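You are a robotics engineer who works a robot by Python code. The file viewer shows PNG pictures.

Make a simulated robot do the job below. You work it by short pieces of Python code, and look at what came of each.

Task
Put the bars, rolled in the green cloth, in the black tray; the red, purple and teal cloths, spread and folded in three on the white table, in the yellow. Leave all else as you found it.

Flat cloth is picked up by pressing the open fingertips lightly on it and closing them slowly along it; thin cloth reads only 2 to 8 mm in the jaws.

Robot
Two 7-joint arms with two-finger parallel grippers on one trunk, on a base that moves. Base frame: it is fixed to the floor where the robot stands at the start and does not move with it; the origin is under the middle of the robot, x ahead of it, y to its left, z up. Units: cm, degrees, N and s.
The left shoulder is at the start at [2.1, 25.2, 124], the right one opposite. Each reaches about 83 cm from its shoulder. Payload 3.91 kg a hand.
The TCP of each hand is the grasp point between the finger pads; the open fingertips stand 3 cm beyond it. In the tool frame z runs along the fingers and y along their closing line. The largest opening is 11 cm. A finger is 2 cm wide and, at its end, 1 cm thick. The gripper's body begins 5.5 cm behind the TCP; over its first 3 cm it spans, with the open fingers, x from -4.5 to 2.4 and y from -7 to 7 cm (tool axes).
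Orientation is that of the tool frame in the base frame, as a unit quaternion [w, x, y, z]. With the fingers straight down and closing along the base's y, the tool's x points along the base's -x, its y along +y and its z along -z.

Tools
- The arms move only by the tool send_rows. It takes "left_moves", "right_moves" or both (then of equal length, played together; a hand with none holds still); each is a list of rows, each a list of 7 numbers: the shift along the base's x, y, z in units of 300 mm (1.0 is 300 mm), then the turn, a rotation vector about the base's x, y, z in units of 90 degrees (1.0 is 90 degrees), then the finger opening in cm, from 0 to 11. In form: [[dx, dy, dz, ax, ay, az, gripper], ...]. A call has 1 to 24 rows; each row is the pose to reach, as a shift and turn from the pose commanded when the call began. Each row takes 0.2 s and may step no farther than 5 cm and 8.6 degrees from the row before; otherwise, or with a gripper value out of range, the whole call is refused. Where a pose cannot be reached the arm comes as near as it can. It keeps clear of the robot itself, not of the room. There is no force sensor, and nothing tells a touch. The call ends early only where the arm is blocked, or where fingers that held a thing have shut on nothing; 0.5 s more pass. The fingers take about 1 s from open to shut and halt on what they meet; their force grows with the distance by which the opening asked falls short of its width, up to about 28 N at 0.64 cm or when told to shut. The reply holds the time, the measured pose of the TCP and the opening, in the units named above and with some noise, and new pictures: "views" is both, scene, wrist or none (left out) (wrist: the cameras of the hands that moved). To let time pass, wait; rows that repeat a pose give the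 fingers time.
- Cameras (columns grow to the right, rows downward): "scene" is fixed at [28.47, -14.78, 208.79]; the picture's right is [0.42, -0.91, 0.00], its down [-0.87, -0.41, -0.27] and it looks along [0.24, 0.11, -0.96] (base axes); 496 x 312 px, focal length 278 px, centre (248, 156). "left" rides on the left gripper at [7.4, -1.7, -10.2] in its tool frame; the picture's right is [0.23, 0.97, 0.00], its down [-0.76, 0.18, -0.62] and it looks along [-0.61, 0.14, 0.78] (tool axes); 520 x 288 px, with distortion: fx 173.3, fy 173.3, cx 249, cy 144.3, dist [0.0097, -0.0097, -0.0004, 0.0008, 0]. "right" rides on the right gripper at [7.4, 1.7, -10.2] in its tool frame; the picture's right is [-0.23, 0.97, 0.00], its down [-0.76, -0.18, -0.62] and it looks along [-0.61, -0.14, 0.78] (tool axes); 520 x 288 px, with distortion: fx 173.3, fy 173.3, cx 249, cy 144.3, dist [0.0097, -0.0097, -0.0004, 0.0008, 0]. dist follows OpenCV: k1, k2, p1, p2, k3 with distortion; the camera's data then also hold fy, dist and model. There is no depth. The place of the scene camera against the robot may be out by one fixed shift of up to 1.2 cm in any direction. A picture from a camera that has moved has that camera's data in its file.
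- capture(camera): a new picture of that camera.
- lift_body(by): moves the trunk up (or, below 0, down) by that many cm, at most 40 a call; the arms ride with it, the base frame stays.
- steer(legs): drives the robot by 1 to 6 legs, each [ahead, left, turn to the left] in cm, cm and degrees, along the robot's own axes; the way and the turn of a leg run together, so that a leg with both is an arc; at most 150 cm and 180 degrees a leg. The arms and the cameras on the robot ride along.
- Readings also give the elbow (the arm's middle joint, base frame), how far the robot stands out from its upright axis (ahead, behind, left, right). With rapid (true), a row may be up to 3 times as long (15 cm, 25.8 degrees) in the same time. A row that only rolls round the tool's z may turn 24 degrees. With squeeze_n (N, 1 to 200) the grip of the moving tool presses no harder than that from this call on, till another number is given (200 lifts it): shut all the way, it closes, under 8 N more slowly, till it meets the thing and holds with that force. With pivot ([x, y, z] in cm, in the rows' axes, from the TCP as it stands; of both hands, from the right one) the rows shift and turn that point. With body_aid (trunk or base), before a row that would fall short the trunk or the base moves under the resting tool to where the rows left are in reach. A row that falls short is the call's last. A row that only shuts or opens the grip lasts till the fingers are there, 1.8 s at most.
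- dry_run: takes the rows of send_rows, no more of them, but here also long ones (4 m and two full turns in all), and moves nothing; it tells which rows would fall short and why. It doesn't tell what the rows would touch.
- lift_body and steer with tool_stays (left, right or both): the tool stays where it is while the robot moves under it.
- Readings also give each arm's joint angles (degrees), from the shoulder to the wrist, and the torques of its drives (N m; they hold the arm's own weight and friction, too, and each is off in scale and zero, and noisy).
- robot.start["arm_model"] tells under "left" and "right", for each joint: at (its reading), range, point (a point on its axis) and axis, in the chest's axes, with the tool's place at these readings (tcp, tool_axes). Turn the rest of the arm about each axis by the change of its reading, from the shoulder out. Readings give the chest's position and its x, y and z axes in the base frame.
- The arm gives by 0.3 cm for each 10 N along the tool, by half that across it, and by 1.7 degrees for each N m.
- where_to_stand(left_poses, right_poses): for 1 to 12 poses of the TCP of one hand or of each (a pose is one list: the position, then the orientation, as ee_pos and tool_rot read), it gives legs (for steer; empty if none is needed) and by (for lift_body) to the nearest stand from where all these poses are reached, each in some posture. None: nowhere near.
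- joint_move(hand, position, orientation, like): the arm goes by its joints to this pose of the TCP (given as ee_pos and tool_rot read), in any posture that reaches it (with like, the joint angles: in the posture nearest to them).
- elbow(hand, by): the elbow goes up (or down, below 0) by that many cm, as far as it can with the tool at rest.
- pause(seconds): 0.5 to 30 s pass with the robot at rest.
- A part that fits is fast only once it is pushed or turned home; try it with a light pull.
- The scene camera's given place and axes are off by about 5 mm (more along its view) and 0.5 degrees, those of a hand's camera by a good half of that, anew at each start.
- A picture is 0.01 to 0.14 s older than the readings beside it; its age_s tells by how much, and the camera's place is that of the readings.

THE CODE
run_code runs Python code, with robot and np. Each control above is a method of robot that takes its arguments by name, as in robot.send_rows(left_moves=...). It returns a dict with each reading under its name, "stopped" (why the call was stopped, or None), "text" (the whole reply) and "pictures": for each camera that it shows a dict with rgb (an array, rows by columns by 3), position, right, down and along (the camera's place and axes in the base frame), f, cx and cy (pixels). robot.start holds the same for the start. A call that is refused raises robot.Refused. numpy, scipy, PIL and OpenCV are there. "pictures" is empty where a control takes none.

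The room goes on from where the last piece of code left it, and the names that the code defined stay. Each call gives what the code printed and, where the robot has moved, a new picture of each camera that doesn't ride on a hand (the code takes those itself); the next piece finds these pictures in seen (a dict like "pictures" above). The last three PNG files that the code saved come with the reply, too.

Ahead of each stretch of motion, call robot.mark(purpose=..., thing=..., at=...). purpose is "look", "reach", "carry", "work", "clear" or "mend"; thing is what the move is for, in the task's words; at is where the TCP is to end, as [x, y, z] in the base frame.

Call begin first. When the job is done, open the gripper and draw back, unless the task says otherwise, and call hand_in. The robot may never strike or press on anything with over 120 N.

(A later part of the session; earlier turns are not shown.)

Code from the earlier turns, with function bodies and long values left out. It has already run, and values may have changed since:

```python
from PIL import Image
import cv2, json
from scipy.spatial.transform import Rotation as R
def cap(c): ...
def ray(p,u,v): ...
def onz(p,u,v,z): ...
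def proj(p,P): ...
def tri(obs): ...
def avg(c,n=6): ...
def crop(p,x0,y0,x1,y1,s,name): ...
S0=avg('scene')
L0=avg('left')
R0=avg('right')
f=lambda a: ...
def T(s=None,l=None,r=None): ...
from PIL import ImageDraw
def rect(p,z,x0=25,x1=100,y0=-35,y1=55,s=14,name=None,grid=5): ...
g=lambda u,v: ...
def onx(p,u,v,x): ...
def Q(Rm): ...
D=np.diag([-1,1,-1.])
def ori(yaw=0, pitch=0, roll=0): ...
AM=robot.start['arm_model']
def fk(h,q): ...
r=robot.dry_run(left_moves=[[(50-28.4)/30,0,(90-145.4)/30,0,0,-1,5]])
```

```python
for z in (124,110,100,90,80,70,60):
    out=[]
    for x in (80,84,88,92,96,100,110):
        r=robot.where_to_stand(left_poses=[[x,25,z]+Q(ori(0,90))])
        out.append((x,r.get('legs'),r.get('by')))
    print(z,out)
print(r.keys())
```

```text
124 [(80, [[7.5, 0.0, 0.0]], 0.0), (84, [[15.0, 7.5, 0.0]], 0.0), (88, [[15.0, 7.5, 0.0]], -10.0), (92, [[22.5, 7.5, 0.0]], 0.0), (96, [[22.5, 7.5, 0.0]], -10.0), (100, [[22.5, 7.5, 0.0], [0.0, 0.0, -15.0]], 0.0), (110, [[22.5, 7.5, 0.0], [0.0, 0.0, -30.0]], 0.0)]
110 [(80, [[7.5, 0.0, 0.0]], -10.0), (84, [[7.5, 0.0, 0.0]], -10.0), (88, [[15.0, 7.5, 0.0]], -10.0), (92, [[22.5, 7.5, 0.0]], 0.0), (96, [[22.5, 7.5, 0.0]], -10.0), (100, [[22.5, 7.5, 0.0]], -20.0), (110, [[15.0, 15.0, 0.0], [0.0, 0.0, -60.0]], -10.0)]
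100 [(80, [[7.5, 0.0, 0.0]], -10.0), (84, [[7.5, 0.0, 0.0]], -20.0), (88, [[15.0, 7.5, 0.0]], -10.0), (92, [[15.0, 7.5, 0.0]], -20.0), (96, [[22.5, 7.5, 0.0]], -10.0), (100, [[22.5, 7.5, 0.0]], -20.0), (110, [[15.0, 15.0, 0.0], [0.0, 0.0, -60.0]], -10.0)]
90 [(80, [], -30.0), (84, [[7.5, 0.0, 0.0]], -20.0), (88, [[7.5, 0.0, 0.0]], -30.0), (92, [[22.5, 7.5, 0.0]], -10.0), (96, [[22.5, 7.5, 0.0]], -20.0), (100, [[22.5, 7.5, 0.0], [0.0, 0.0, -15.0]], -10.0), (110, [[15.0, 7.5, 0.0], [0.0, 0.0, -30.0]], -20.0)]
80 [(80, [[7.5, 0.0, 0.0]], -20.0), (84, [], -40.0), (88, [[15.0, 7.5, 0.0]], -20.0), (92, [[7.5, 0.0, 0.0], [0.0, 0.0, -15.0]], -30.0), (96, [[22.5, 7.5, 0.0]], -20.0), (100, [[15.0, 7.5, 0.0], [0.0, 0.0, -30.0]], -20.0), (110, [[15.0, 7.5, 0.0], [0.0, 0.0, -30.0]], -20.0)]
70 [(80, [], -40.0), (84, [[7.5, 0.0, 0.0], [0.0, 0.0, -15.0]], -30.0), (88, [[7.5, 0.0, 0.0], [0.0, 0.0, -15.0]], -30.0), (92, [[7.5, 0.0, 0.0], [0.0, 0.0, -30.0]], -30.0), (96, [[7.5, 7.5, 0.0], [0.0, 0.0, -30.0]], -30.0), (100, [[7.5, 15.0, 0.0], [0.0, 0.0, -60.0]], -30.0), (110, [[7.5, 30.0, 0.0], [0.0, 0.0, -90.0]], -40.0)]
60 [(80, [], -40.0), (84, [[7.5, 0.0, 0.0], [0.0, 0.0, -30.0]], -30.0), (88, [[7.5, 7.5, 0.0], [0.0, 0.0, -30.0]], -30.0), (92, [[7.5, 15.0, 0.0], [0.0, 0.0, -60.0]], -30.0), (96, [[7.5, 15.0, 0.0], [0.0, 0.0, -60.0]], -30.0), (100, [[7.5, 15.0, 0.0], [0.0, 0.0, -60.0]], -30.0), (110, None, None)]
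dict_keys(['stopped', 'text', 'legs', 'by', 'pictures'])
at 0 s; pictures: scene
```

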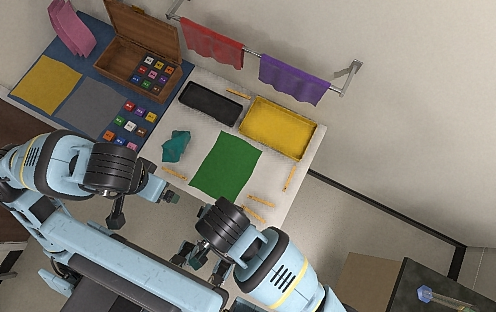

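```python
from scipy.optimize import least_squares
C0=np.array(robot.start['chest axes']).T;c0=np.array(robot.start['chest position'])
def ik(h,pos,Rm,base=(0,0,0),swiv=45,q0=None):
    c=c0+np.array(base);lo,hi=np.array(AM[h]['range']).T;sg=1 if h=='left' else -1
    P=C0.T@(np.array(pos)-c);RR=C0.T@Rm
    W=P-19*RR[:,2];S=np.array([2,25.2*sg,0]);n=(W-S)/np.linalg.norm(W-S)
    dn=np.array([-0.3,0,-1.]);dn-=n*(dn@n);dn/=np.linalg.norm(dn);ot=np.cross(dn,n);ot*=np.sign(ot[1]*sg+1e-9)
    e=dn*np.cos(np.radians(swiv))+ot*np.sin(np.radians(swiv));en=np.cross(n,e)
    def res(q):
        p,Rq,pts,_=fk(h,q);E=pts[3]-S;E=E-n*(E@n)
        return np.r_[p-P,20*R.from_matrix(Rq@RR.T).as_rotvec(),3*np.arctan2(E@en,E@e)]
    best=None
    for q in ([q0] if q0 is not None else [[30,40,-40,80,a,b,c7] for a,b in((-60,60),(60,-60),(0,-60)) for c7 in(-100,0,100)]):
        s=least_squares(res,np.clip(q,lo+.1,hi-.1),bounds=(lo,hi),max_nfev=40)
        if s.cost<1e-3:
            if best is None or best[1]>1e-3 or (s.x[5]>0 and best[0][5]<0): best=(s.x,s.cost)
            if s.x[5]>0:break
        elif best is None or s.cost<best[1]: best=(s.x,s.cost)
    return best[0].round(0),round(best[1],2)
for nm,pos,o,b in [('far -90',[86.5,17.5,87],ori(-90,17),(22,9,0)),('far 90',[86.5,17.5,87],ori(90,17),(22,9,0)),
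   ('near -90',[37,14,87],ori(-90),(12,9,0)),('near 90',[37,14,87],ori(90),(12,9,0)),
   ('mid -90',[64,14,87],ori(-90),(12,9,0)),('mid 90',[64,14,87],ori(90),(12,9,0)),('mid 0',[64,14,87],ori(0),(12,9,0)),('near 0',[37,14,87],ori(0),(12,9,0))]:
    for sw in (30,60,90): print(nm,sw,ik('left',pos,o,b,sw))
# gripper outline from left picture
Rl=R.from_quat(np.roll(robot.start['left_tool_rot'],-1)).as_matrix();tl=np.array(robot.start['left_ee_pos'])
def toolpt(u,v,x):
    o,d=ray(L0,f(u),f(v));o=Rl.T@(o-tl);d=Rl.T@d;return (o+d*(x-o[0])/d[0]).round(2)
for a in[(228,633),(1260,735),(345,478),(1160,598),(188,570),(245,495),(300,447)]:print(a,toolpt(*a,2.4),toolpt(*a,1.5))
for a in[(552,285),(520,280),(483,320),(445,325),(335,440),(470,488),(950,365),(922,412)]:print(a,toolpt(*a,1),toolpt(*a,-1))
```

```text
far -90 30 (array([ 67.,  -6., -30.,  40.,  14., -76., -65.]), np.float64(0.0))
far -90 60 (array([  74.,    1.,  -59.,   40., -141.,   72.,  125.]), np.float64(0.0))
far -90 90 (array([  83.,    4.,  -87.,   40., -115.,   63.,  132.]), np.float64(0.0))
far 90 30 (array([ 67.,  -6., -30.,  40.,  14., -76., 115.]), np.float64(0.0))
far 90 60 (array([  74.,    1.,  -59.,   40., -141.,   72.,  -55.]), np.float64(0.0))
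far 90 90 (array([  83.,    4.,  -87.,   40., -115.,   63.,  -48.]), np.float64(0.0))
near -90 30 (array([  35.,   17.,  -62.,  124., -148.,  115.,  165.]), np.float64(0.76))
near -90 60 (array([  42.,   20.,  -69.,  124., -142.,  112.,  172.]), np.float64(0.0))
near -90 90 (array([ 69.,  23., -95., 124.,  55., -93.,  11.]), np.float64(0.0))
near 90 30 (array([  35.,   18.,  -62.,  124., -148.,  115.,  -15.]), np.float64(0.76))
near 90 60 (array([  42.,   20.,  -69.,  124., -142.,  112.,   -8.]), np.float64(0.0))
near 90 90 (array([  69.,   23.,  -95.,  124., -125.,   93.,   11.]), np.float64(0.0))
mid -90 30 (array([  54.,   -5.,  -33.,   67., -161.,  104.,  123.]), np.float64(0.0))
mid -90 60 (array([  65.,    6.,  -59.,   67., -134.,   95.,  138.]), np.float64(0.0))
mid -90 90 (array([  81.,   11.,  -87.,   67., -109.,   81.,  147.]), np.float64(0.0))
mid 90 30 (array([  54.,   -5.,  -33.,   67., -161.,  104.,  -57.]), np.float64(0.0))
mid 90 60 (array([  65.,    6.,  -59.,   67., -134.,   95.,  -42.]), np.float64(0.0))
mid 90 90 (array([  81.,   11.,  -87.,   67., -109.,   81.,  -33.]), np.float64(0.0))
mid 0 30 (array([  54.,   -5.,  -33.,   67., -161.,  104., -147.]), np.float64(0.0))
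mid 0 60 (array([  65.,    6.,  -59.,   67., -134.,   95., -132.]), np.float64(0.0))
mid 0 90 (array([  81.,   11.,  -87.,   67., -109.,   81., -123.]), np.float64(0.0))
near 0 30 (array([  35.,   18.,  -62.,  124., -148.,  115., -105.]), np.float64(0.76))
near 0 60 (array([  42.,   20.,  -69.,  124., -142.,  112.,  -98.]), np.float64(0.0))
near 0 90 (array([  69.,   23.,  -95.,  124., -125.,   93.,  -79.]), np.float64(0.0))
(228, 633) [ 2.4  -5.12 -7.86] [ 1.5  -5.73 -7.43]
(1260, 735) [ 2.4   5.6  -7.71] [ 1.5   6.91 -7.26]
(345, 478) [ 2.4  -5.24 -5.96] [ 1.5  -5.88 -5.18]
(1160, 598) [ 2.4   5.53 -5.87] [ 1.5   6.84 -5.08]
(188, 570) [ 2.4  -5.83 -7.33] [ 1.5  -6.57 -6.8 ]
(245, 495) [ 2.4  -5.98 -6.4 ] [ 1.5  -6.74 -5.7 ]
(300, 447) [ 2.4  -5.93 -5.6 ] [ 1.5  -6.69 -4.76]
(552, 285) [ 1.   -5.44  2.7 ] [-1.   -6.61  6.75]
(520, 280) [ 1.   -6.21  2.6 ] [-1.   -7.62  6.62]
(483, 320) [ 1.   -6.25  0.32] [-1.   -7.67  3.63]
(445, 325) [ 1.   -6.83 -0.18] [-1.   -8.43  2.97]
(335, 440) [ 1.   -6.78 -4.03] [-1.   -8.36 -2.09]
(470, 488) [ 1.   -4.57 -4.57] [-1.   -5.47 -2.8 ]
(950, 365) [1.   5.87 2.99] [-1.    8.24  7.13]
(922, 412) [1.   4.18 0.12] [-1.    6.02  3.36]
at 0 s; pictures: none, as the robot has not moved
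```

```python
robot.mark(purpose='reach',thing='the far bar',at=[50.4,18.4,145.4])
r=robot.steer(legs=[[6,8.3,0],[16,0,0]])
print(r['text'])
ST=r
S1=avg('scene');L1=avg('left');R1=avg('right')
rect(L1,83.7,name='left.png');rect(R1,83.7,name='right.png')
Image.fromarray(S1['rgb']).resize((1488,936),Image.LANCZOS).save('s.png')
```

```text
t: 3.0
left_ee_pos: [50.14, 18.22, 145.43]
left_tool_rot: [0.0, -0.003, 1.0, 0.0]
left_finger_gap: 10.99
left_joint angles: [162.1, 23.5, -94.1, 87.0, -34.1, 110.5, -107.6]
left_joint torques: [10.66, 0.03, 4.38, -5.08, 0.02, -0.21, 0.01]
left_elbow: [39.99, 44.2, 151.29]
right_ee_pos: [50.15, -1.83, 141.89]
right_tool_rot: [-0.003, -0.003, 1.0, 0.002]
right_finger_gap: 10.99
right_joint angles: [160.1, 27.2, -94.4, 95.3, -35.3, 105.7, -105.8]
right_joint torques: [12.81, -0.01, 5.7, -5.01, -0.1, -0.01, 0.07]
right_elbow: [40.79, -29.21, 150.11]
trunk travel left (down, up): [-49.3, 2.1]
robot x, y, heading: [22.29, 8.24, 0.3]
stands out: [33.0, 28.0, 42.0, 44.0]
chest position: [21.99, 8.43, 124.46]
chest axes: [[0.9771, 0.0033, -0.2129], [-0.0034, 1.0, 0.0], [0.2129, 0.0007, 0.9771]]
at 3 s; pictures: scene, left.png, right.png, s.png
```

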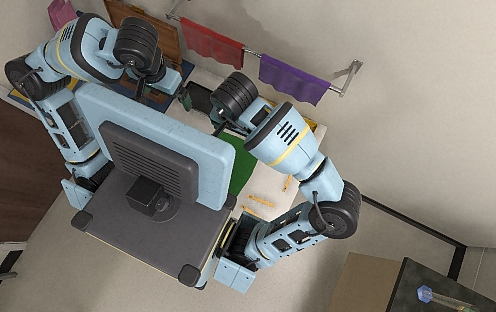

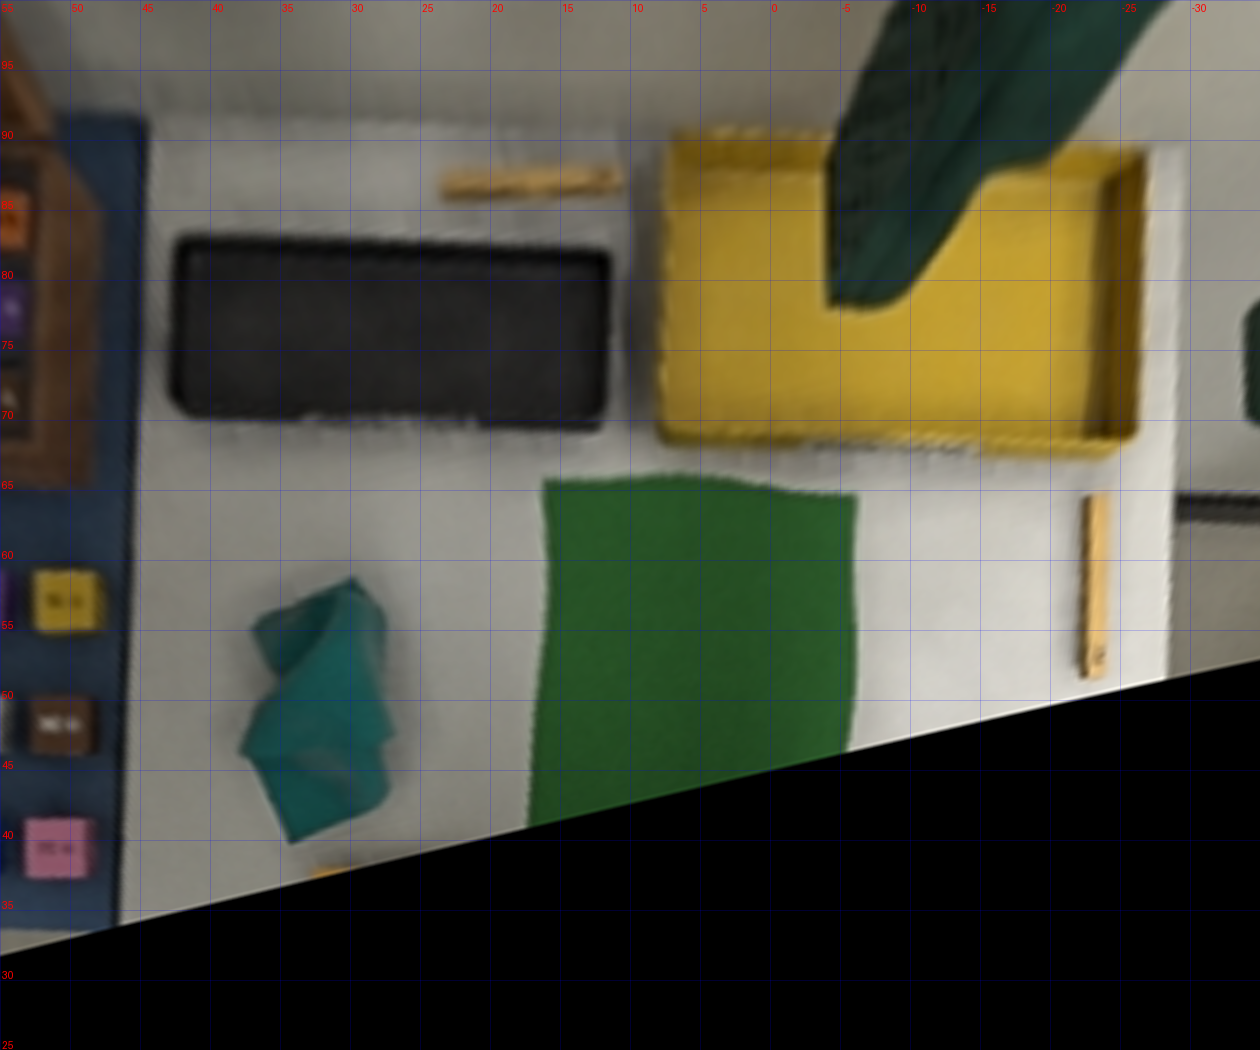

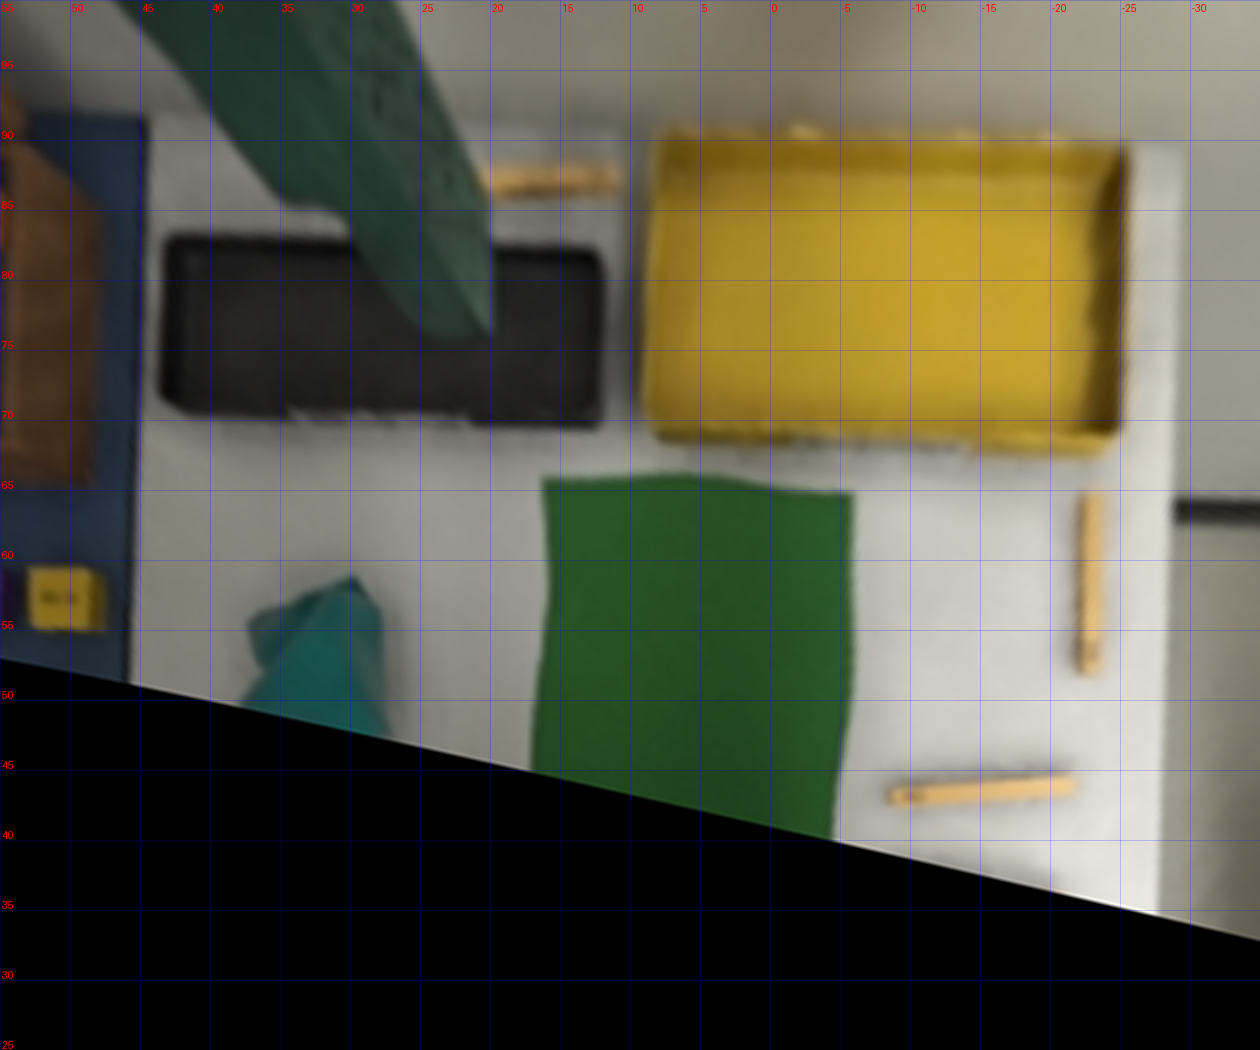

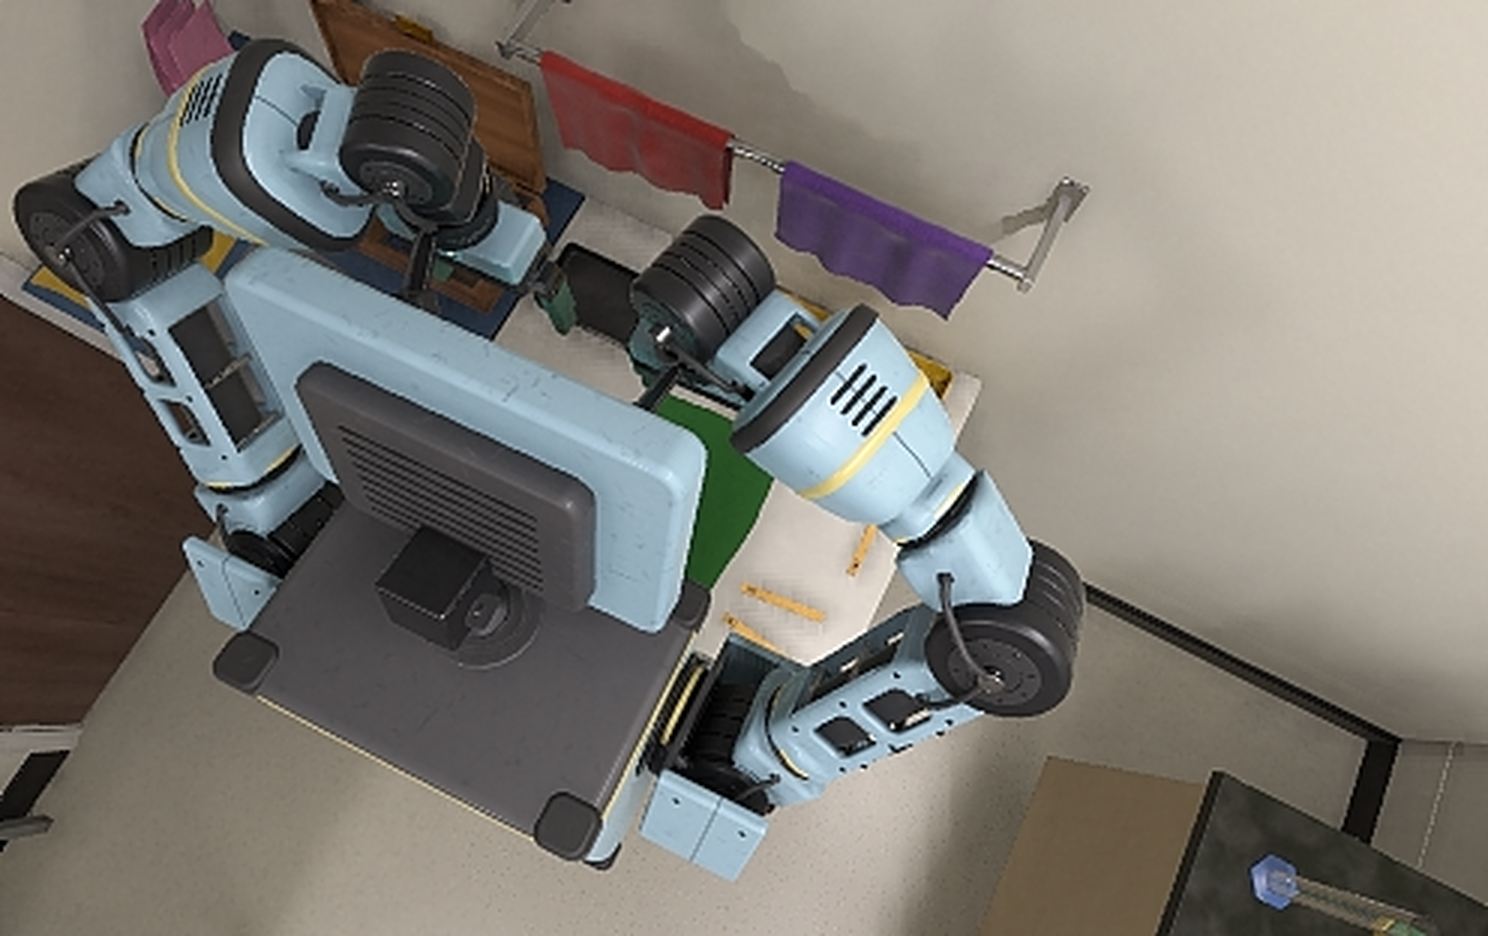

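```python
from scipy.interpolate import PchipInterpolator
def Rof(r,h): return R.from_quat(np.roll(r[h+'_tool_rot'],-1)).as_matrix()
CMD={};ANG={'left':np.array([0.3,0,0]),'right':np.array([0.3,0,0])};GR={'left':11.,'right':11.}
def sync(r,hs=('left','right')):
    for h in hs: CMD[h]=(np.array(r[h+'_ee_pos'],float),Rof(r,h))
sync(ST)
def brief(r):
    print('t',r['t'],'stopped',r['stopped'])
    for h in('left','right'):
        e=np.array(r[h+'_ee_pos'])-CMD[h][0];a=R.from_matrix(Rof(r,h)@CMD[h][1].T).as_rotvec(degrees=True)
        print(h,r[h+'_ee_pos'],'err',e.round(2),a.round(1),'gap',r[h+'_finger_gap'],'q',r[h+'_joint angles'],'tau',r[h+'_joint torques'],'elb',r[h+'_elbow'])
def W(p,yaw,pitch=0,roll=0,g=None): return np.r_[p,yaw,pitch,roll,np.nan if g is None else g].astype(float)
def cur(h): return np.r_[CMD[h][0],ANG[h],GR[h]]
def plan(paths,v=4.0,w=7.5,nmin=1,ease=True):
    # paths: {hand:[waypoints]} of equal count; returns states per row
    A={}
    for h,ws in paths.items():
        a=np.array([cur(h)]+list(ws))
        for i in range(1,len(a)):
            a[i]=np.where(np.isnan(a[i]),a[i-1],a[i])
        A[h]=a
    K=len(next(iter(A.values())))
    v=np.broadcast_to(v,K-1)
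    dur=[]
    for i in range(K-1):
        d=0.3
        for a in A.values():
            d=max(d,np.hypot(np.linalg.norm(a[i+1,:3]-a[i,:3])/v[i],0),np.linalg.norm(a[i+1,3:6]-a[i,3:6])/w,abs(a[i+1,6]-a[i,6])/2.2)
        dur.append(d)
    t=np.r_[0,np.cumsum(dur)];n=max(nmin,int(np.ceil(t[-1])))
    while True:
        u=np.arange(0,n+1)/n
        if ease and n>3:
            e=min(.3,1.5/n);s=np.where(u<e,u*u/(2*e),np.where(u>1-e,1-e-(1-u)**2/(2*e),u-e/2))/(1-e)
        else:s=u
        out={h:PchipInterpolator(t,a)(s*t[-1]) for h,a in A.items()};ok=True
        for o in out.values():
            Rs=R.from_matrix([ori(*x[3:6]) for x in o])
            if np.linalg.norm(np.diff(o[:,:3],axis=0),axis=1).max()>4.9 or np.degrees((Rs[1:]*Rs[:-1].inv()).magnitude()).max()>8.3: ok=False
        if ok: return {h:o[1:] for h,o in out.items()}
        n+=1
def torows(h,st):
    p0,R0_=CMD[h]
    return [list(map(float,np.r_[(x[:3]-p0)/30,R.from_matrix(ori(*x[3:6])@R0_.T).as_rotvec(degrees=True)/90,np.clip(x[6],0,11)])) for x in st]
def dry(S):
    n=len(next(iter(S.values())));idx=np.unique(np.linspace(0,n-1,min(n,24)).round().astype(int))
    r=robot.dry_run(**{h+'_moves':torows(h,s[idx]) for h,s in S.items()});print('dry',n,'rows:',r['text']);return 'every row is in reach' in r['text']
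def run(S,quiet=False,**kw):
    global LAST
    n=len(next(iter(S.values())));k=int(np.ceil(n/24));m=int(np.ceil(n/k))
    for i in range(0,n,m):
        r=robot.send_rows(**{h+'_moves':torows(h,s[i:i+m]) for h,s in S.items()},**kw);LAST=r
        for h,s in S.items():
            x=s[i:i+m][-1];CMD[h]=(x[:3].copy(),ori(*x[3:6]));ANG[h]=x[3:6].copy();GR[h]=float(x[6])
        if r['stopped'] or 'short' in r['text']:
            print('!!',r['text']);brief(r);raise RuntimeError('stopped')
    if not quiet: brief(r)
    return r
def go(L=None,Rr=None,v=4.0,w=7.5,nmin=1,check=True,**kw):
    P={}
    if L is not None:P['left']=L
    if Rr is not None:P['right']=Rr
    S=plan(P,v,w,nmin)
    if check and not dry(S): raise RuntimeError('dry')
    return run(S,**kw)
for nm,h,pos,o,b in [('nearbar','left',[38.2,26.7,87],ori(270),(9,8.5,0)),('nearedge','left',[36.5,16,87],ori(270),(9,8.5,0)),('nearedge','right',[36.5,-2,87],ori(-270),(9,8.5,0)),
  ('2bars','right',[40.5,-14.5,87],ori(-270),(9,8.5,0)),('place','right',[57,6,88],ori(-270),(22,8.5,0)),('place','left',[57,6,88],ori(270),(22,8.5,0)),
  ('rail','left',[79,33,114],ori(270,135),(16,8.5,0)),('rail','right',[79,14,114],ori(-270,135),(16,8.5,0)),('rail','left',[79,3,114],ori(270,135),(16,8.5,0))]:
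    for sw in (45,75): print(nm,h,sw,ik(h,pos,o,b,sw))
S=plan({'left':[W([56,27,128],90),W([62,24,108],200),W([74,18,96],270,15,0,3.6)],'right':[W([53,-16,126],-60),W([56,-21,110],-130),W([58.3,-22.4,96],-180,0,0,4)]})
dry(S)
```

```text
nearbar left 45 (array([  24.,   30.,  -38.,  129., -145.,  114.,  143.]), np.float64(0.0))
nearbar left 75 (array([  51.,   46.,  -70.,  129., -129.,   95.,  164.]), np.float64(0.0))
nearedge left 45 (array([  35.,   20.,  -58.,  123., -147.,  115.,  160.]), np.float64(0.06))
nearedge left 75 (array([  56.,   27.,  -78.,  123.,   49., -101.,   -3.]), np.float64(0.0))
nearedge right 45 (array([  32.,   24.,  -53.,  126., -146.,  115.,  157.]), np.float64(0.04))
nearedge right 75 (array([  54.,   33.,  -77.,  126.,   49., -100.,   -5.]), np.float64(0.0))
2bars right 45 (array([  23.,   35.,  -31.,  126., -141.,  112.,  137.]), np.float64(0.0))
2bars right 75 (array([  49.,   53.,  -65.,  126., -125.,   91.,  156.]), np.float64(0.0))
place right 45 (array([  43.,    8.,  -54.,  106., -148.,  115.,  153.]), np.float64(0.01))
place right 75 (array([  62.,   17.,  -76.,  106., -127.,  100.,  170.]), np.float64(0.0))
place left 45 (array([  43.,    0.,  -55.,   99., -152.,  115.,  153.]), np.float64(0.0))
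place left 75 (array([  63.,    9.,  -77.,   99., -128.,  100.,  172.]), np.float64(0.0))
rail left 45 (array([  47.,   25.,  -39.,   80.,   67.,   47., -131.]), np.float64(0.0))
rail left 75 (array([  65.,   36.,  -71.,   80.,   92.,   66., -135.]), np.float64(0.0))
rail right 45 (array([  60.,  -14.,  -50.,   46.,   62.,   61., -144.]), np.float64(0.0))
rail right 75 (array([  70.,   -9.,  -76.,   46.,   91.,   73., -147.]), np.float64(0.0))
rail left 45 (array([  60.,  -14.,  -50.,   46.,   62.,   61., -144.]), np.float64(0.0))
rail left 75 (array([  70.,   -9.,  -76.,   46.,   91.,   73., -147.]), np.float64(0.0))
dry 37 rows: left hand would fall short: row 17, 18, 19, 20, 21, 22, 23, 24 (row 17: joint 7 at its end (1 is at the shoulder); short by 0.8 cm and 98.0 degrees; another posture of the arm reaches the last pose; with body_aid the robot looks for a place from which the rows are in reach)
right hand would fall short: row 24 (row 24: joint 7 at its end (1 is at the shoulder); short by 0.8 cm and 128.0 degrees; another posture of the arm reaches the last pose; with body_aid the robot looks for a place from which the rows are in reach)
at 3 s; pictures: scene
```

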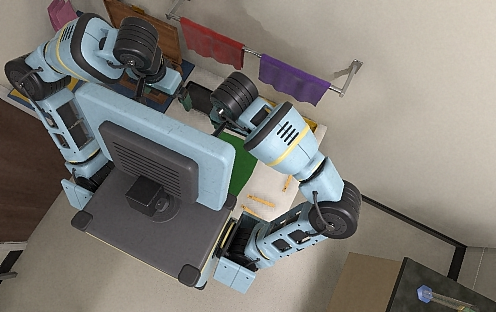

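```python
def torows(h,st):
    p0,R0_=CMD[h];out=[];prev=np.zeros(3)
    for x in st:
        a=R.from_matrix(ori(*x[3:6])@R0_.T).as_rotvec(degrees=True);n=np.linalg.norm(a)
        if n>1e-6:
            b=a*(n-360)/n
            if np.linalg.norm(b-prev)<np.linalg.norm(a-prev):a=b
        prev=a
        out.append(list(map(float,np.r_[(x[:3]-p0)/30,a/90,np.clip(x[6],0,11)])))
    return out
dry(S)
for yw in (270,90):
  S2=plan({'left':[W([56,27,128],yw/3),W([62,24,108],yw*.75),W([66,18,96],yw,15,0,3.6),W([57,6,88],yw,0),W([49,16,87],yw,0),W([70,30,105],yw,90),W([84,33,114],yw,135),W([60,22,118],yw,80),W([50,18,88],yw,45)]})
  dry(S2)
def track(h,sts,q,base,swiv):
    for x in sts:
        q,c=ik(h,x[:3],ori(*x[3:6]),base,swiv,q0=q);print(x.round(0),q,c)
track('left',[W([60+i*2.4,30,100+i*1.75],270,i*17) for i in range(9)],np.array([54,5,-50,80,-140,100,140.]),(14,8.5,0),55)
```

```text
dry 37 rows: every row is in reach
dry 95 rows: left hand would fall short: row 16, 17, 18, 19, 20, 21, 22, 23, 24 (row 16: joint 5, 7 at its end (1 is at the shoulder); short by 0.7 cm and 3.0 degrees; another posture of the arm reaches the last pose; with body_aid the robot looks for a place from which the rows are in reach)
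dry 68 rows: left hand would fall short: row 14, 15, 16, 17, 18, 19, 20, 21, 22, 23, 24 (row 14: joint 3, 5 at its end (1 is at the shoulder); short by 7.4 cm and 25.0 degrees; another posture of the arm reaches the last pose; with body_aid the robot looks for a place from which the rows are in reach)
[ 60.  30. 100. 270.   0.   0.  nan] [  63.   33.  -45.  104. -119.  115.  140.] 0.0
[ 62.  30. 102. 270.  17.   0.  nan] [  60.   35.  -43.  111. -132.  107.  139.] 0.0
[ 65.  30. 104. 270.  34.   0.  nan] [  57.   37.  -41.  117. -146.   98.  139.] 0.0
[ 67.  30. 105. 270.  51.   0.  nan] [  52.   38.  -41.  120. -161.   86.  139.] 0.0
[ 70.  30. 107. 270.  68.   0.  nan] [  71.   49.  -67.  119. -164.   70.  159.] 3.36
[ 72.  30. 109. 270.  85.   0.  nan] [  27.  -10.    7.  114. -164.   43.   67.] 9.59
[ 74.  30. 110. 270. 102.   0.  nan] [  28.   -6.    2.  105. -164.   18.   68.] 5.65
[ 77.  30. 112. 270. 119.   0.  nan] [ 49.  30. -48.  92. -79. -45.  21.] 0.0
[ 79.  30. 114. 270. 136.   0.  nan] [  56.   24.  -51.   72. -106.  -55.   48.] 0.0
at 3 s; pictures: scene
```

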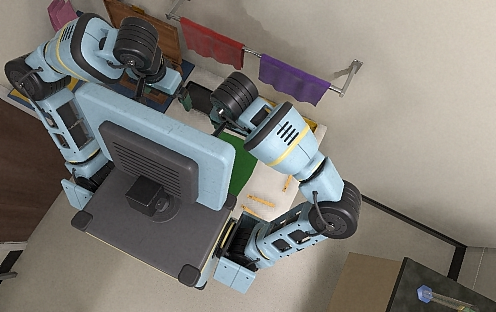

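```python
B=(21.8,8.4,0)
def simj(h,q0,q1,B,n=11):
    for s in np.linspace(0,1,n):
        q=np.array(q0)*(1-s)+np.array(q1)*s;p,Rm,pts,_=fk(h,q);c=c0+np.array(B)
        print(round(s,1),'tcp',(C0@p+c).round(0),'wrist',(C0@pts[5]+c).round(0),'elb',(C0@pts[3]+c).round(0))
qr,c=ik('right',[56,-22.4,99],ori(0),B,60,q0=np.array([55,20,-60,105,45,-100,60.]));print(qr,c)
simj('right',ST['right_joint angles'],qr,B)
ql,c=ik('left',[58,20,100],ori(-90,15),B,60,q0=np.array([55,20,-60,105,45,-100,-30.]));print(ql,c)
simj('left',ST['left_joint angles'],ql,B)
```

```text
[  44.   58.  -33.  129.   70. -109.   53.] 0.0
0.0 tcp [ 50.  -2. 142.] wrist [ 50.  -2. 161.] elb [ 41. -29. 150.]
0.1 tcp [ 49.   5. 140.] wrist [ 54.  -4. 157.] elb [ 45. -31. 146.]
0.2 tcp [ 49.   9. 143.] wrist [ 57.  -5. 152.] elb [ 48. -33. 141.]
0.3 tcp [ 52.  10. 147.] wrist [ 59.  -7. 148.] elb [ 50. -34. 136.]
0.4 tcp [ 59.   9. 149.] wrist [ 61. -10. 143.] elb [ 51. -36. 130.]
0.5 tcp [ 68.   4. 146.] wrist [ 62. -12. 138.] elb [ 50. -37. 125.]
0.6 tcp [ 75.  -1. 138.] wrist [ 62. -14. 134.] elb [ 49. -39. 120.]
0.7 tcp [ 77.  -6. 127.] wrist [ 61. -16. 129.] elb [ 46. -40. 116.]
0.8 tcp [ 74. -12. 114.] wrist [ 60. -19. 125.] elb [ 43. -42. 113.]
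0.9 tcp [ 67. -17. 104.] wrist [ 58. -21. 121.] elb [ 40. -43. 111.]
1.0 tcp [ 56. -22.  99.] wrist [ 56. -22. 118.] elb [ 36. -44. 109.]
[  61.   29.  -58.  130.   49. -115.  -13.] 0.08
0.0 tcp [ 50.  18. 145.] wrist [ 50.  18. 164.] elb [ 40.  44. 151.]
0.1 tcp [ 50.  10. 142.] wrist [ 54.  17. 159.] elb [ 44.  44. 148.]
0.2 tcp [ 50.   4. 142.] wrist [ 57.  17. 154.] elb [ 48.  45. 144.]
0.3 tcp [ 52.  -1. 143.] wrist [ 59.  16. 148.] elb [ 51.  45. 140.]
0.4 tcp [ 56.  -2. 145.] wrist [ 60.  16. 143.] elb [ 53.  45. 135.]
0.5 tcp [ 62.  -2. 143.] wrist [ 60.  16. 138.] elb [ 55.  46. 130.]
0.6 tcp [ 68.   0. 137.] wrist [ 60.  17. 133.] elb [ 55.  46. 124.]
0.7 tcp [ 72.   4. 127.] wrist [ 59.  17. 129.] elb [ 54.  46. 119.]
0.8 tcp [ 71.   8. 116.] wrist [ 57.  18. 125.] elb [ 53.  47. 114.]
0.9 tcp [ 66.  14. 107.] wrist [ 55.  19. 122.] elb [ 51.  47. 109.]
1.0 tcp [ 58.  20. 100.] wrist [ 53.  20. 118.] elb [ 48.  48. 105.]
at 3 s; pictures: none, as the robot has not moved
```

```python
robot.mark(purpose='reach',thing='the bars',at=[79,17.4,95])
go(L=[W([55,22,126],35),W([64,19,104],75,8),W([79,17.4,95],90,16,0,3.6)],Rr=[W([53,-11,126],0),W([57,-20,107],0),W([58.3,-22.4,95],0,0,0,4.5)])
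L2=avg('left');R2=avg('right')
def big(p,name,s=3): Image.fromarray(p['rgb']).resize((p['rgb'].shape[1]*s,p['rgb'].shape[0]*s),Image.BICUBIC).save(name)
big(L2,'left.png');big(R2,'right.png')
```

```text
dry 16 rows: every row is in reach
t 6.7 stopped None
left [79.06, 17.4, 95.05] err [ 0.06 -0.    0.05] [-0.1  0.1 -0.1] gap 3.6 q [111.1, 12.7, -125.0, 77.5, -88.8, 52.7, -23.8] tau [20.74, -0.35, 6.31, -2.85, -0.26, -0.33, 0.01] elb [56.69, 38.7, 127.6]
right [58.43, -22.39, 95.06] err [0.13 0.01 0.06] [0. 0. 0.] gap 4.48 q [113.5, 63.0, -123.1, 122.0, -98.0, 67.9, -120.7] tau [14.79, -1.58, 7.97, 0.35, -0.04, -0.04, 0.05] elb [41.4, -45.18, 126.01]
at 7 s; pictures: scene, left.png, right.png
```

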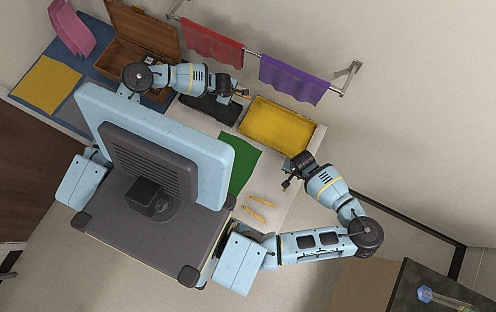

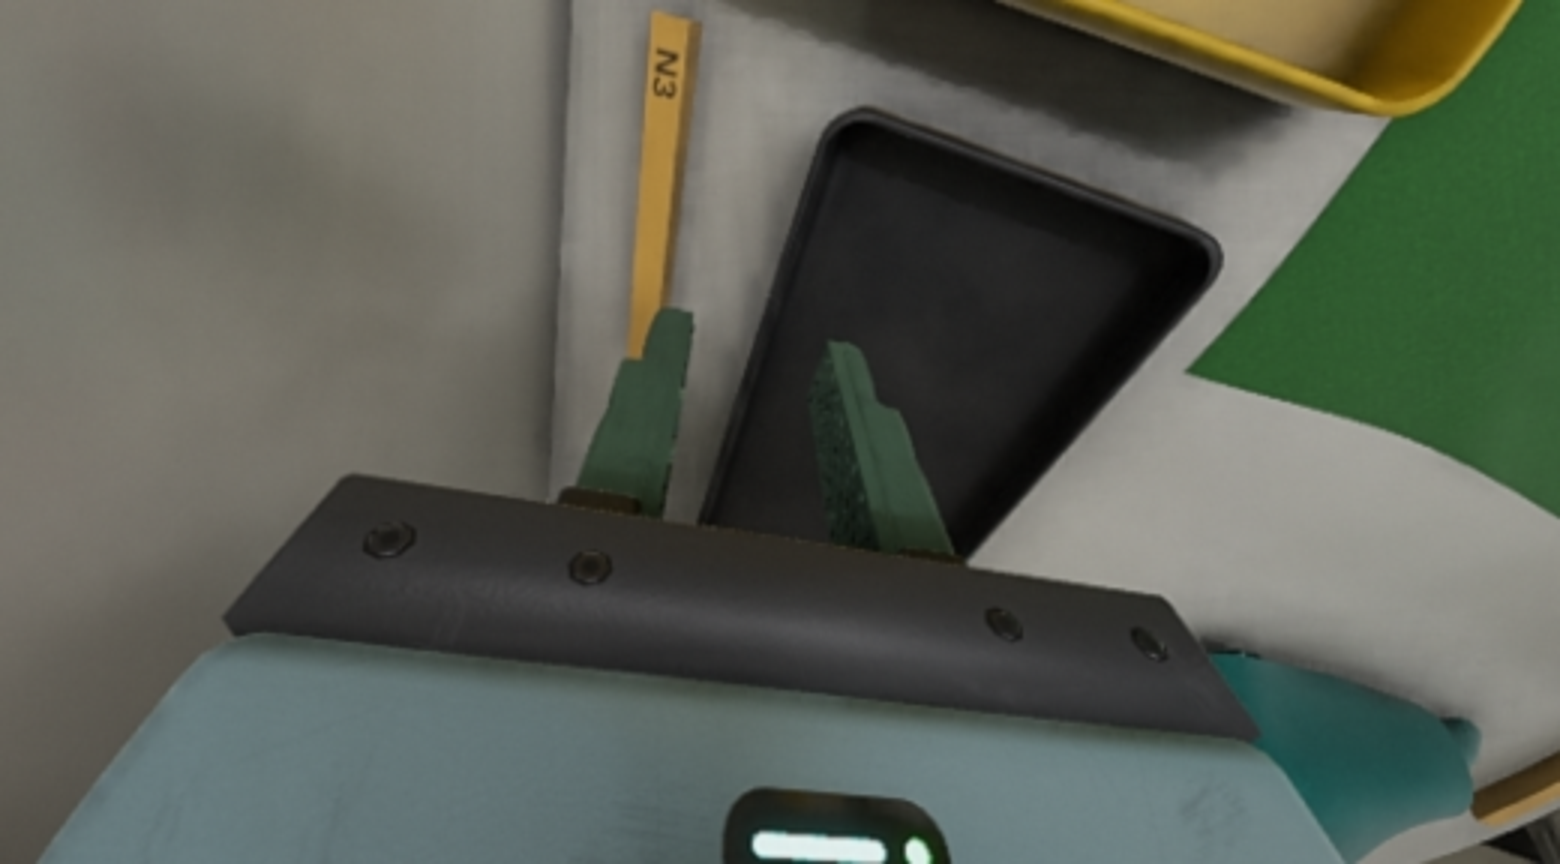

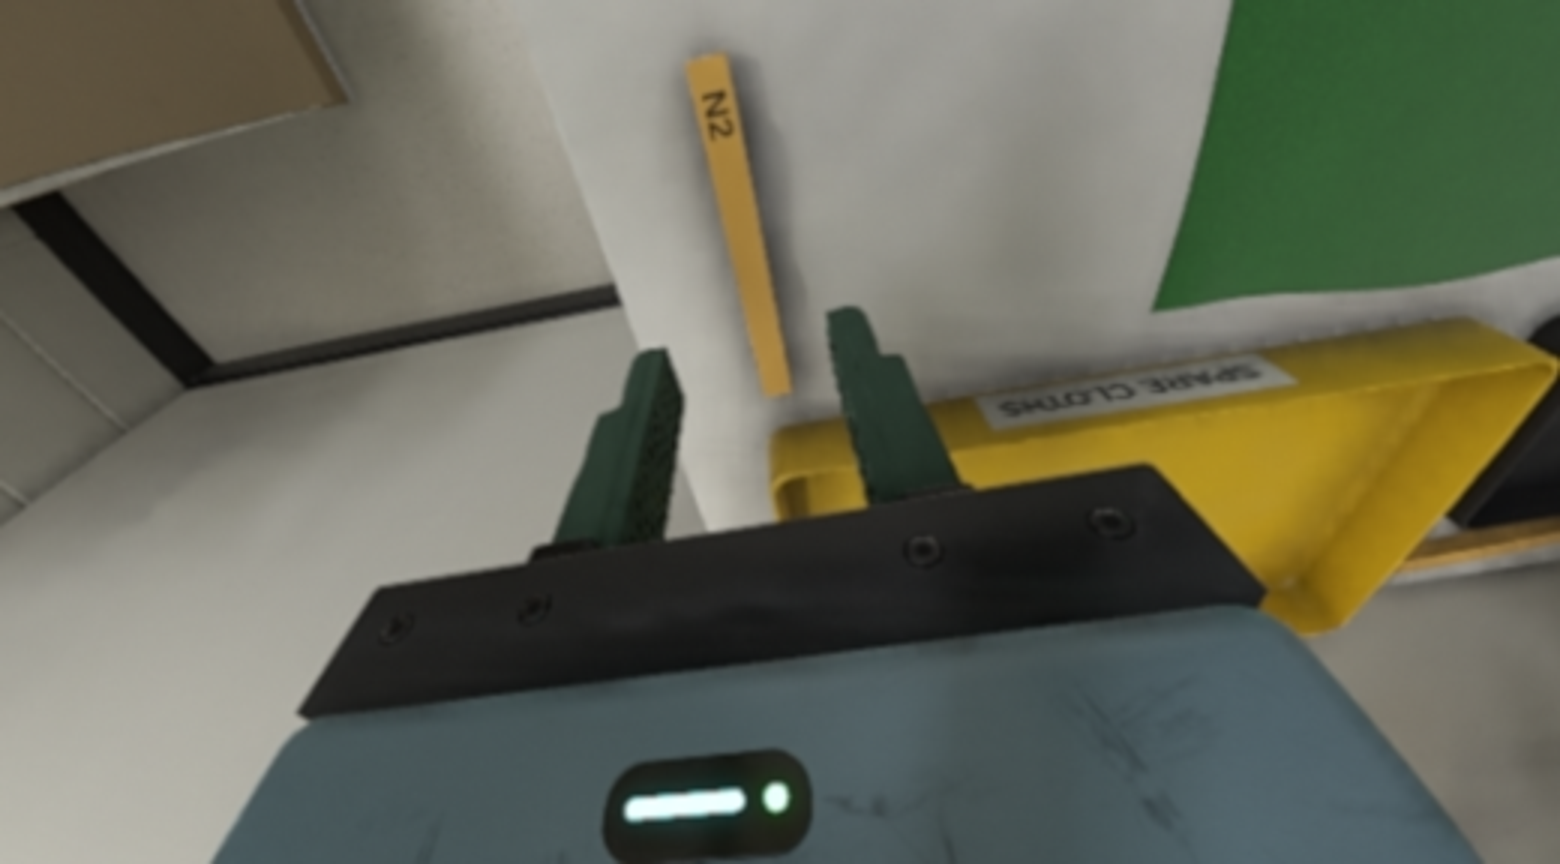

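```python
def P3(p,u,v,s=3): return (p,(u+.5)/s-.5,(v+.5)/s-.5)
def rp(p,x,y,z):  # pixel of a point read from a rectified map
    u,v=proj(p,[x,y,z])[0];return (p,u,v)
print('green far L',tri([P3(L2,1185,373),rp(L1,65.75,16.2,83.7),rp(R1,65.85,16.3,83.7),rp(L0,65.8,16.3,83.7)]))
print('green far R',tri([P3(R2,1153,311),rp(L1,64.7,-6.2,83.7),rp(R1,64.8,-5.95,83.7),rp(R0,64.9,-5.8,83.7)]))
for z in(83.7,84.5,85,85.5):
    print(z,'N2',[onz(*P3(R2,*a),z).round(2) for a in[(688,62),(726,54),(766,396),(791,392)]])
    print(z,'N3',[onz(*P3(L2,*a),z).round(2) for a in[(651,11),(690,19),(700,22),(630,357)]])
print('table far edge',[onz(*P3(L2,*a),83.7).round(2) for a in[(573,10),(562,250),(551,490)]])
for z in (85,85.5,86,86.5):print(z,'tray far rim',[onz(*P3(L2,*a),z).round(2) for a in[(815,150),(700,520),(1000,150)]])
rect(L2,85,60,100,0,40,28,'left.png',2);rect(R2,85,45,85,-32,8,28,'right.png',2)
```

```text
green far L (array([65.29, 16.16, 84.9 ]), [0.13, 0.08, 0.21, 0.2])
green far R (array([64.61, -5.94, 84.24]), [0.11, 0.11, 0.05, 0.12])
83.7 N2 [array([ 51.72, -23.02,  83.7 ]), array([ 51.8 , -21.72,  83.7 ]), array([ 65.6 , -23.27,  83.7 ]), array([ 65.65, -22.01,  83.7 ])]
83.7 N3 [array([87.54, 10.59, 83.7 ]), array([86.08, 10.49, 83.7 ]), array([85.71, 10.49, 83.7 ]), array([86.98, 24.57, 83.7 ])]
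84.5 N2 [array([ 51.69, -22.94,  84.5 ]), array([ 51.77, -21.69,  84.5 ]), array([ 65.06, -23.17,  84.5 ]), array([ 65.1 , -21.96,  84.5 ])]
84.5 N3 [array([87.19, 10.57, 84.5 ]), array([85.78, 10.48, 84.5 ]), array([85.42, 10.48, 84.5 ]), array([86.64, 24.04, 84.5 ])]
85 N2 [array([ 51.68, -22.89,  85.  ]), array([ 51.75, -21.67,  85.  ]), array([ 64.72, -23.11,  85.  ]), array([ 64.77, -21.93,  85.  ])]
85 N3 [array([86.96, 10.56, 85.  ]), array([85.59, 10.47, 85.  ]), array([85.24, 10.47, 85.  ]), array([86.43, 23.71, 85.  ])]
85.5 N2 [array([ 51.66, -22.84,  85.5 ]), array([ 51.74, -21.64,  85.5 ]), array([ 64.38, -23.06,  85.5 ]), array([ 64.43, -21.9 ,  85.5 ])]
85.5 N3 [array([86.74, 10.55, 85.5 ]), array([85.4 , 10.46, 85.5 ]), array([85.06, 10.46, 85.5 ]), array([86.22, 23.37, 85.5 ])]
table far edge [array([90.53, 11.21, 83.7 ]), array([90.86, 20.21, 83.7 ]), array([91.47, 36.58, 83.7 ])]
85 tray far rim [array([80.47, 12.98, 85.  ]), array([81.14, 32.74, 85.  ]), array([74.71, 11.42, 85.  ])]
85.5 tray far rim [array([80.41, 12.91, 85.5 ]), array([81.06, 32.18, 85.5 ]), array([74.79, 11.39, 85.5 ])]
86 tray far rim [array([80.35, 12.84, 86.  ]), array([80.98, 31.63, 86.  ]), array([74.87, 11.36, 86.  ])]
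86.5 tray far rim [array([80.28, 12.77, 86.5 ]), array([80.9 , 31.07, 86.5 ]), array([74.95, 11.32, 86.5 ])]
at 7 s; pictures: left.png, right.png
```

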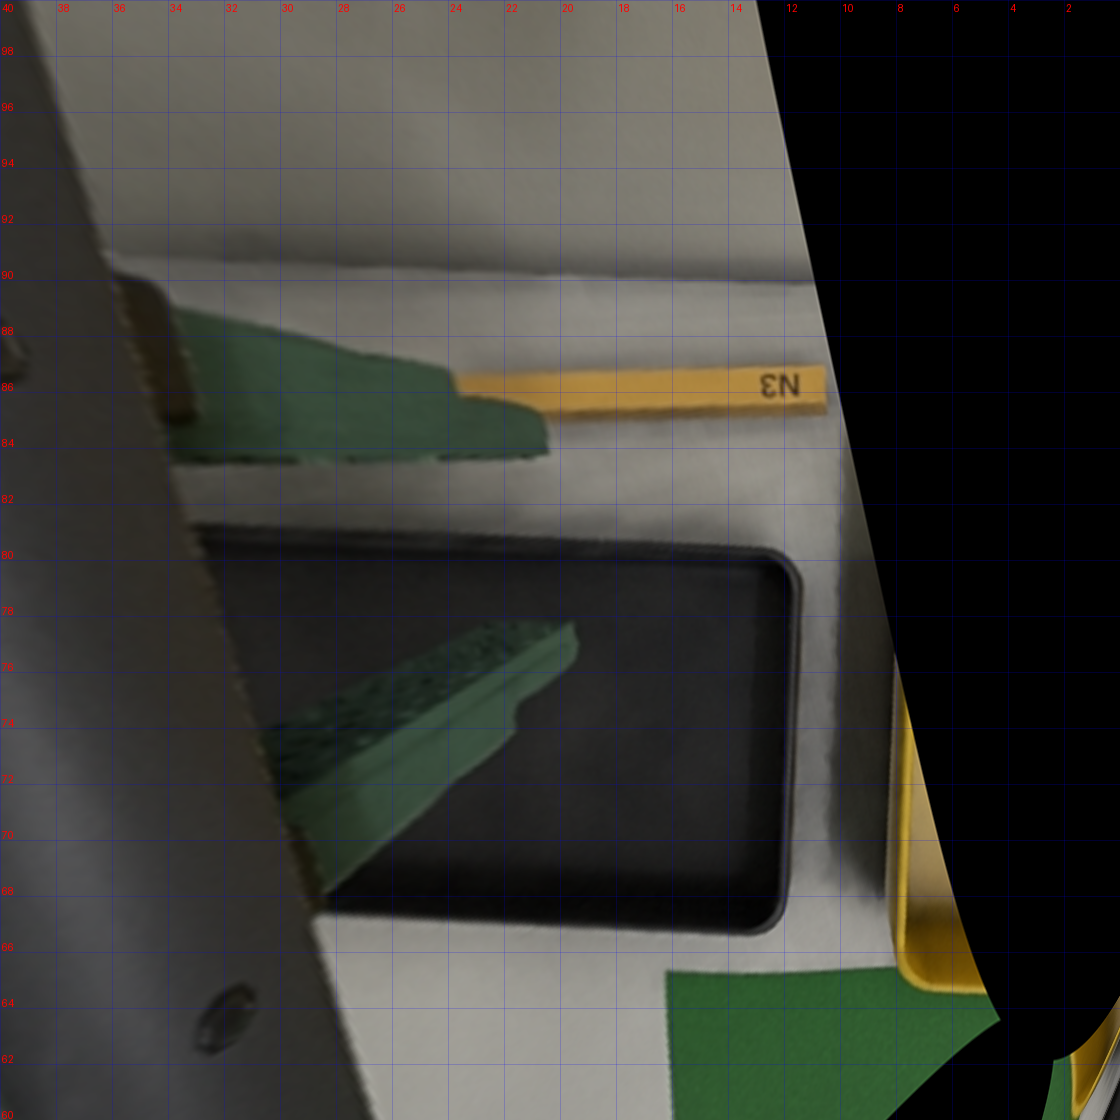

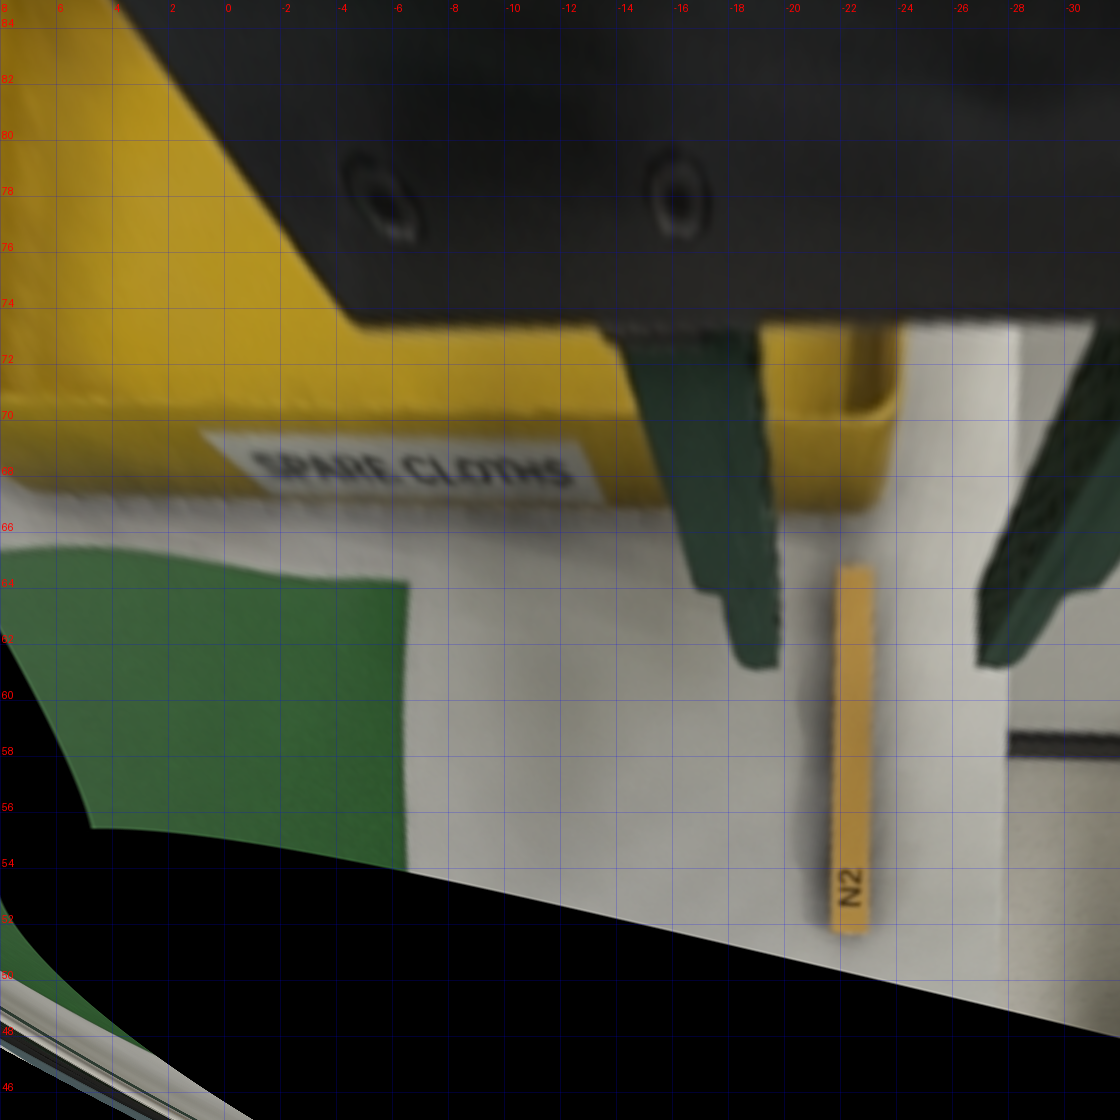

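```python
def tcp(tip,yaw,pitch=0,roll=0): return np.array(tip,float)-3*ori(yaw,pitch,roll)[:,2]
def WT(tip,yaw,pitch=0,roll=0,g=None): return W(tcp(tip,yaw,pitch,roll),yaw,pitch,roll,g)
robot.mark(purpose='reach',thing='the bars',at=[84.9,17.1,87.8])
go(L=[WT([83.8,17.2,89],91,18,0,3.2),WT([85.6,17.1,85.9],92,18,0,3.2)],Rr=[W([58.2,-22.4,92],-1,0,0,4),W([58.2,-22.4,88.6],-1,0,0,3.6)],v=2)
L3=avg('left');R3=avg('right');big(L3,'left.png');big(R3,'right.png')
```

```text
dry 5 rows: every row is in reach
t 8.1 stopped None
left [84.74, 17.03, 88.72] err [ 0.07 -0.07 -0.03] [ 0.1  0.  -0. ] gap 3.33 q [99.2, 5.0, -123.4, 53.2, -87.4, 49.6, -34.5] tau [22.83, 0.11, 5.18, -2.51, -0.22, -0.39, 0.05] elb [57.21, 34.08, 120.58]
right [58.32, -22.39, 88.64] err [0.12 0.01 0.04] [-0.  -0.1 -0.1] gap 3.67 q [103.1, 60.6, -122.2, 117.6, -105.6, 62.1, -117.8] tau [15.23, 0.9, 7.71, 1.41, -0.1, -0.01, 0.16] elb [42.8, -44.4, 122.69]
at 8 s; pictures: scene, left.png, right.png
```

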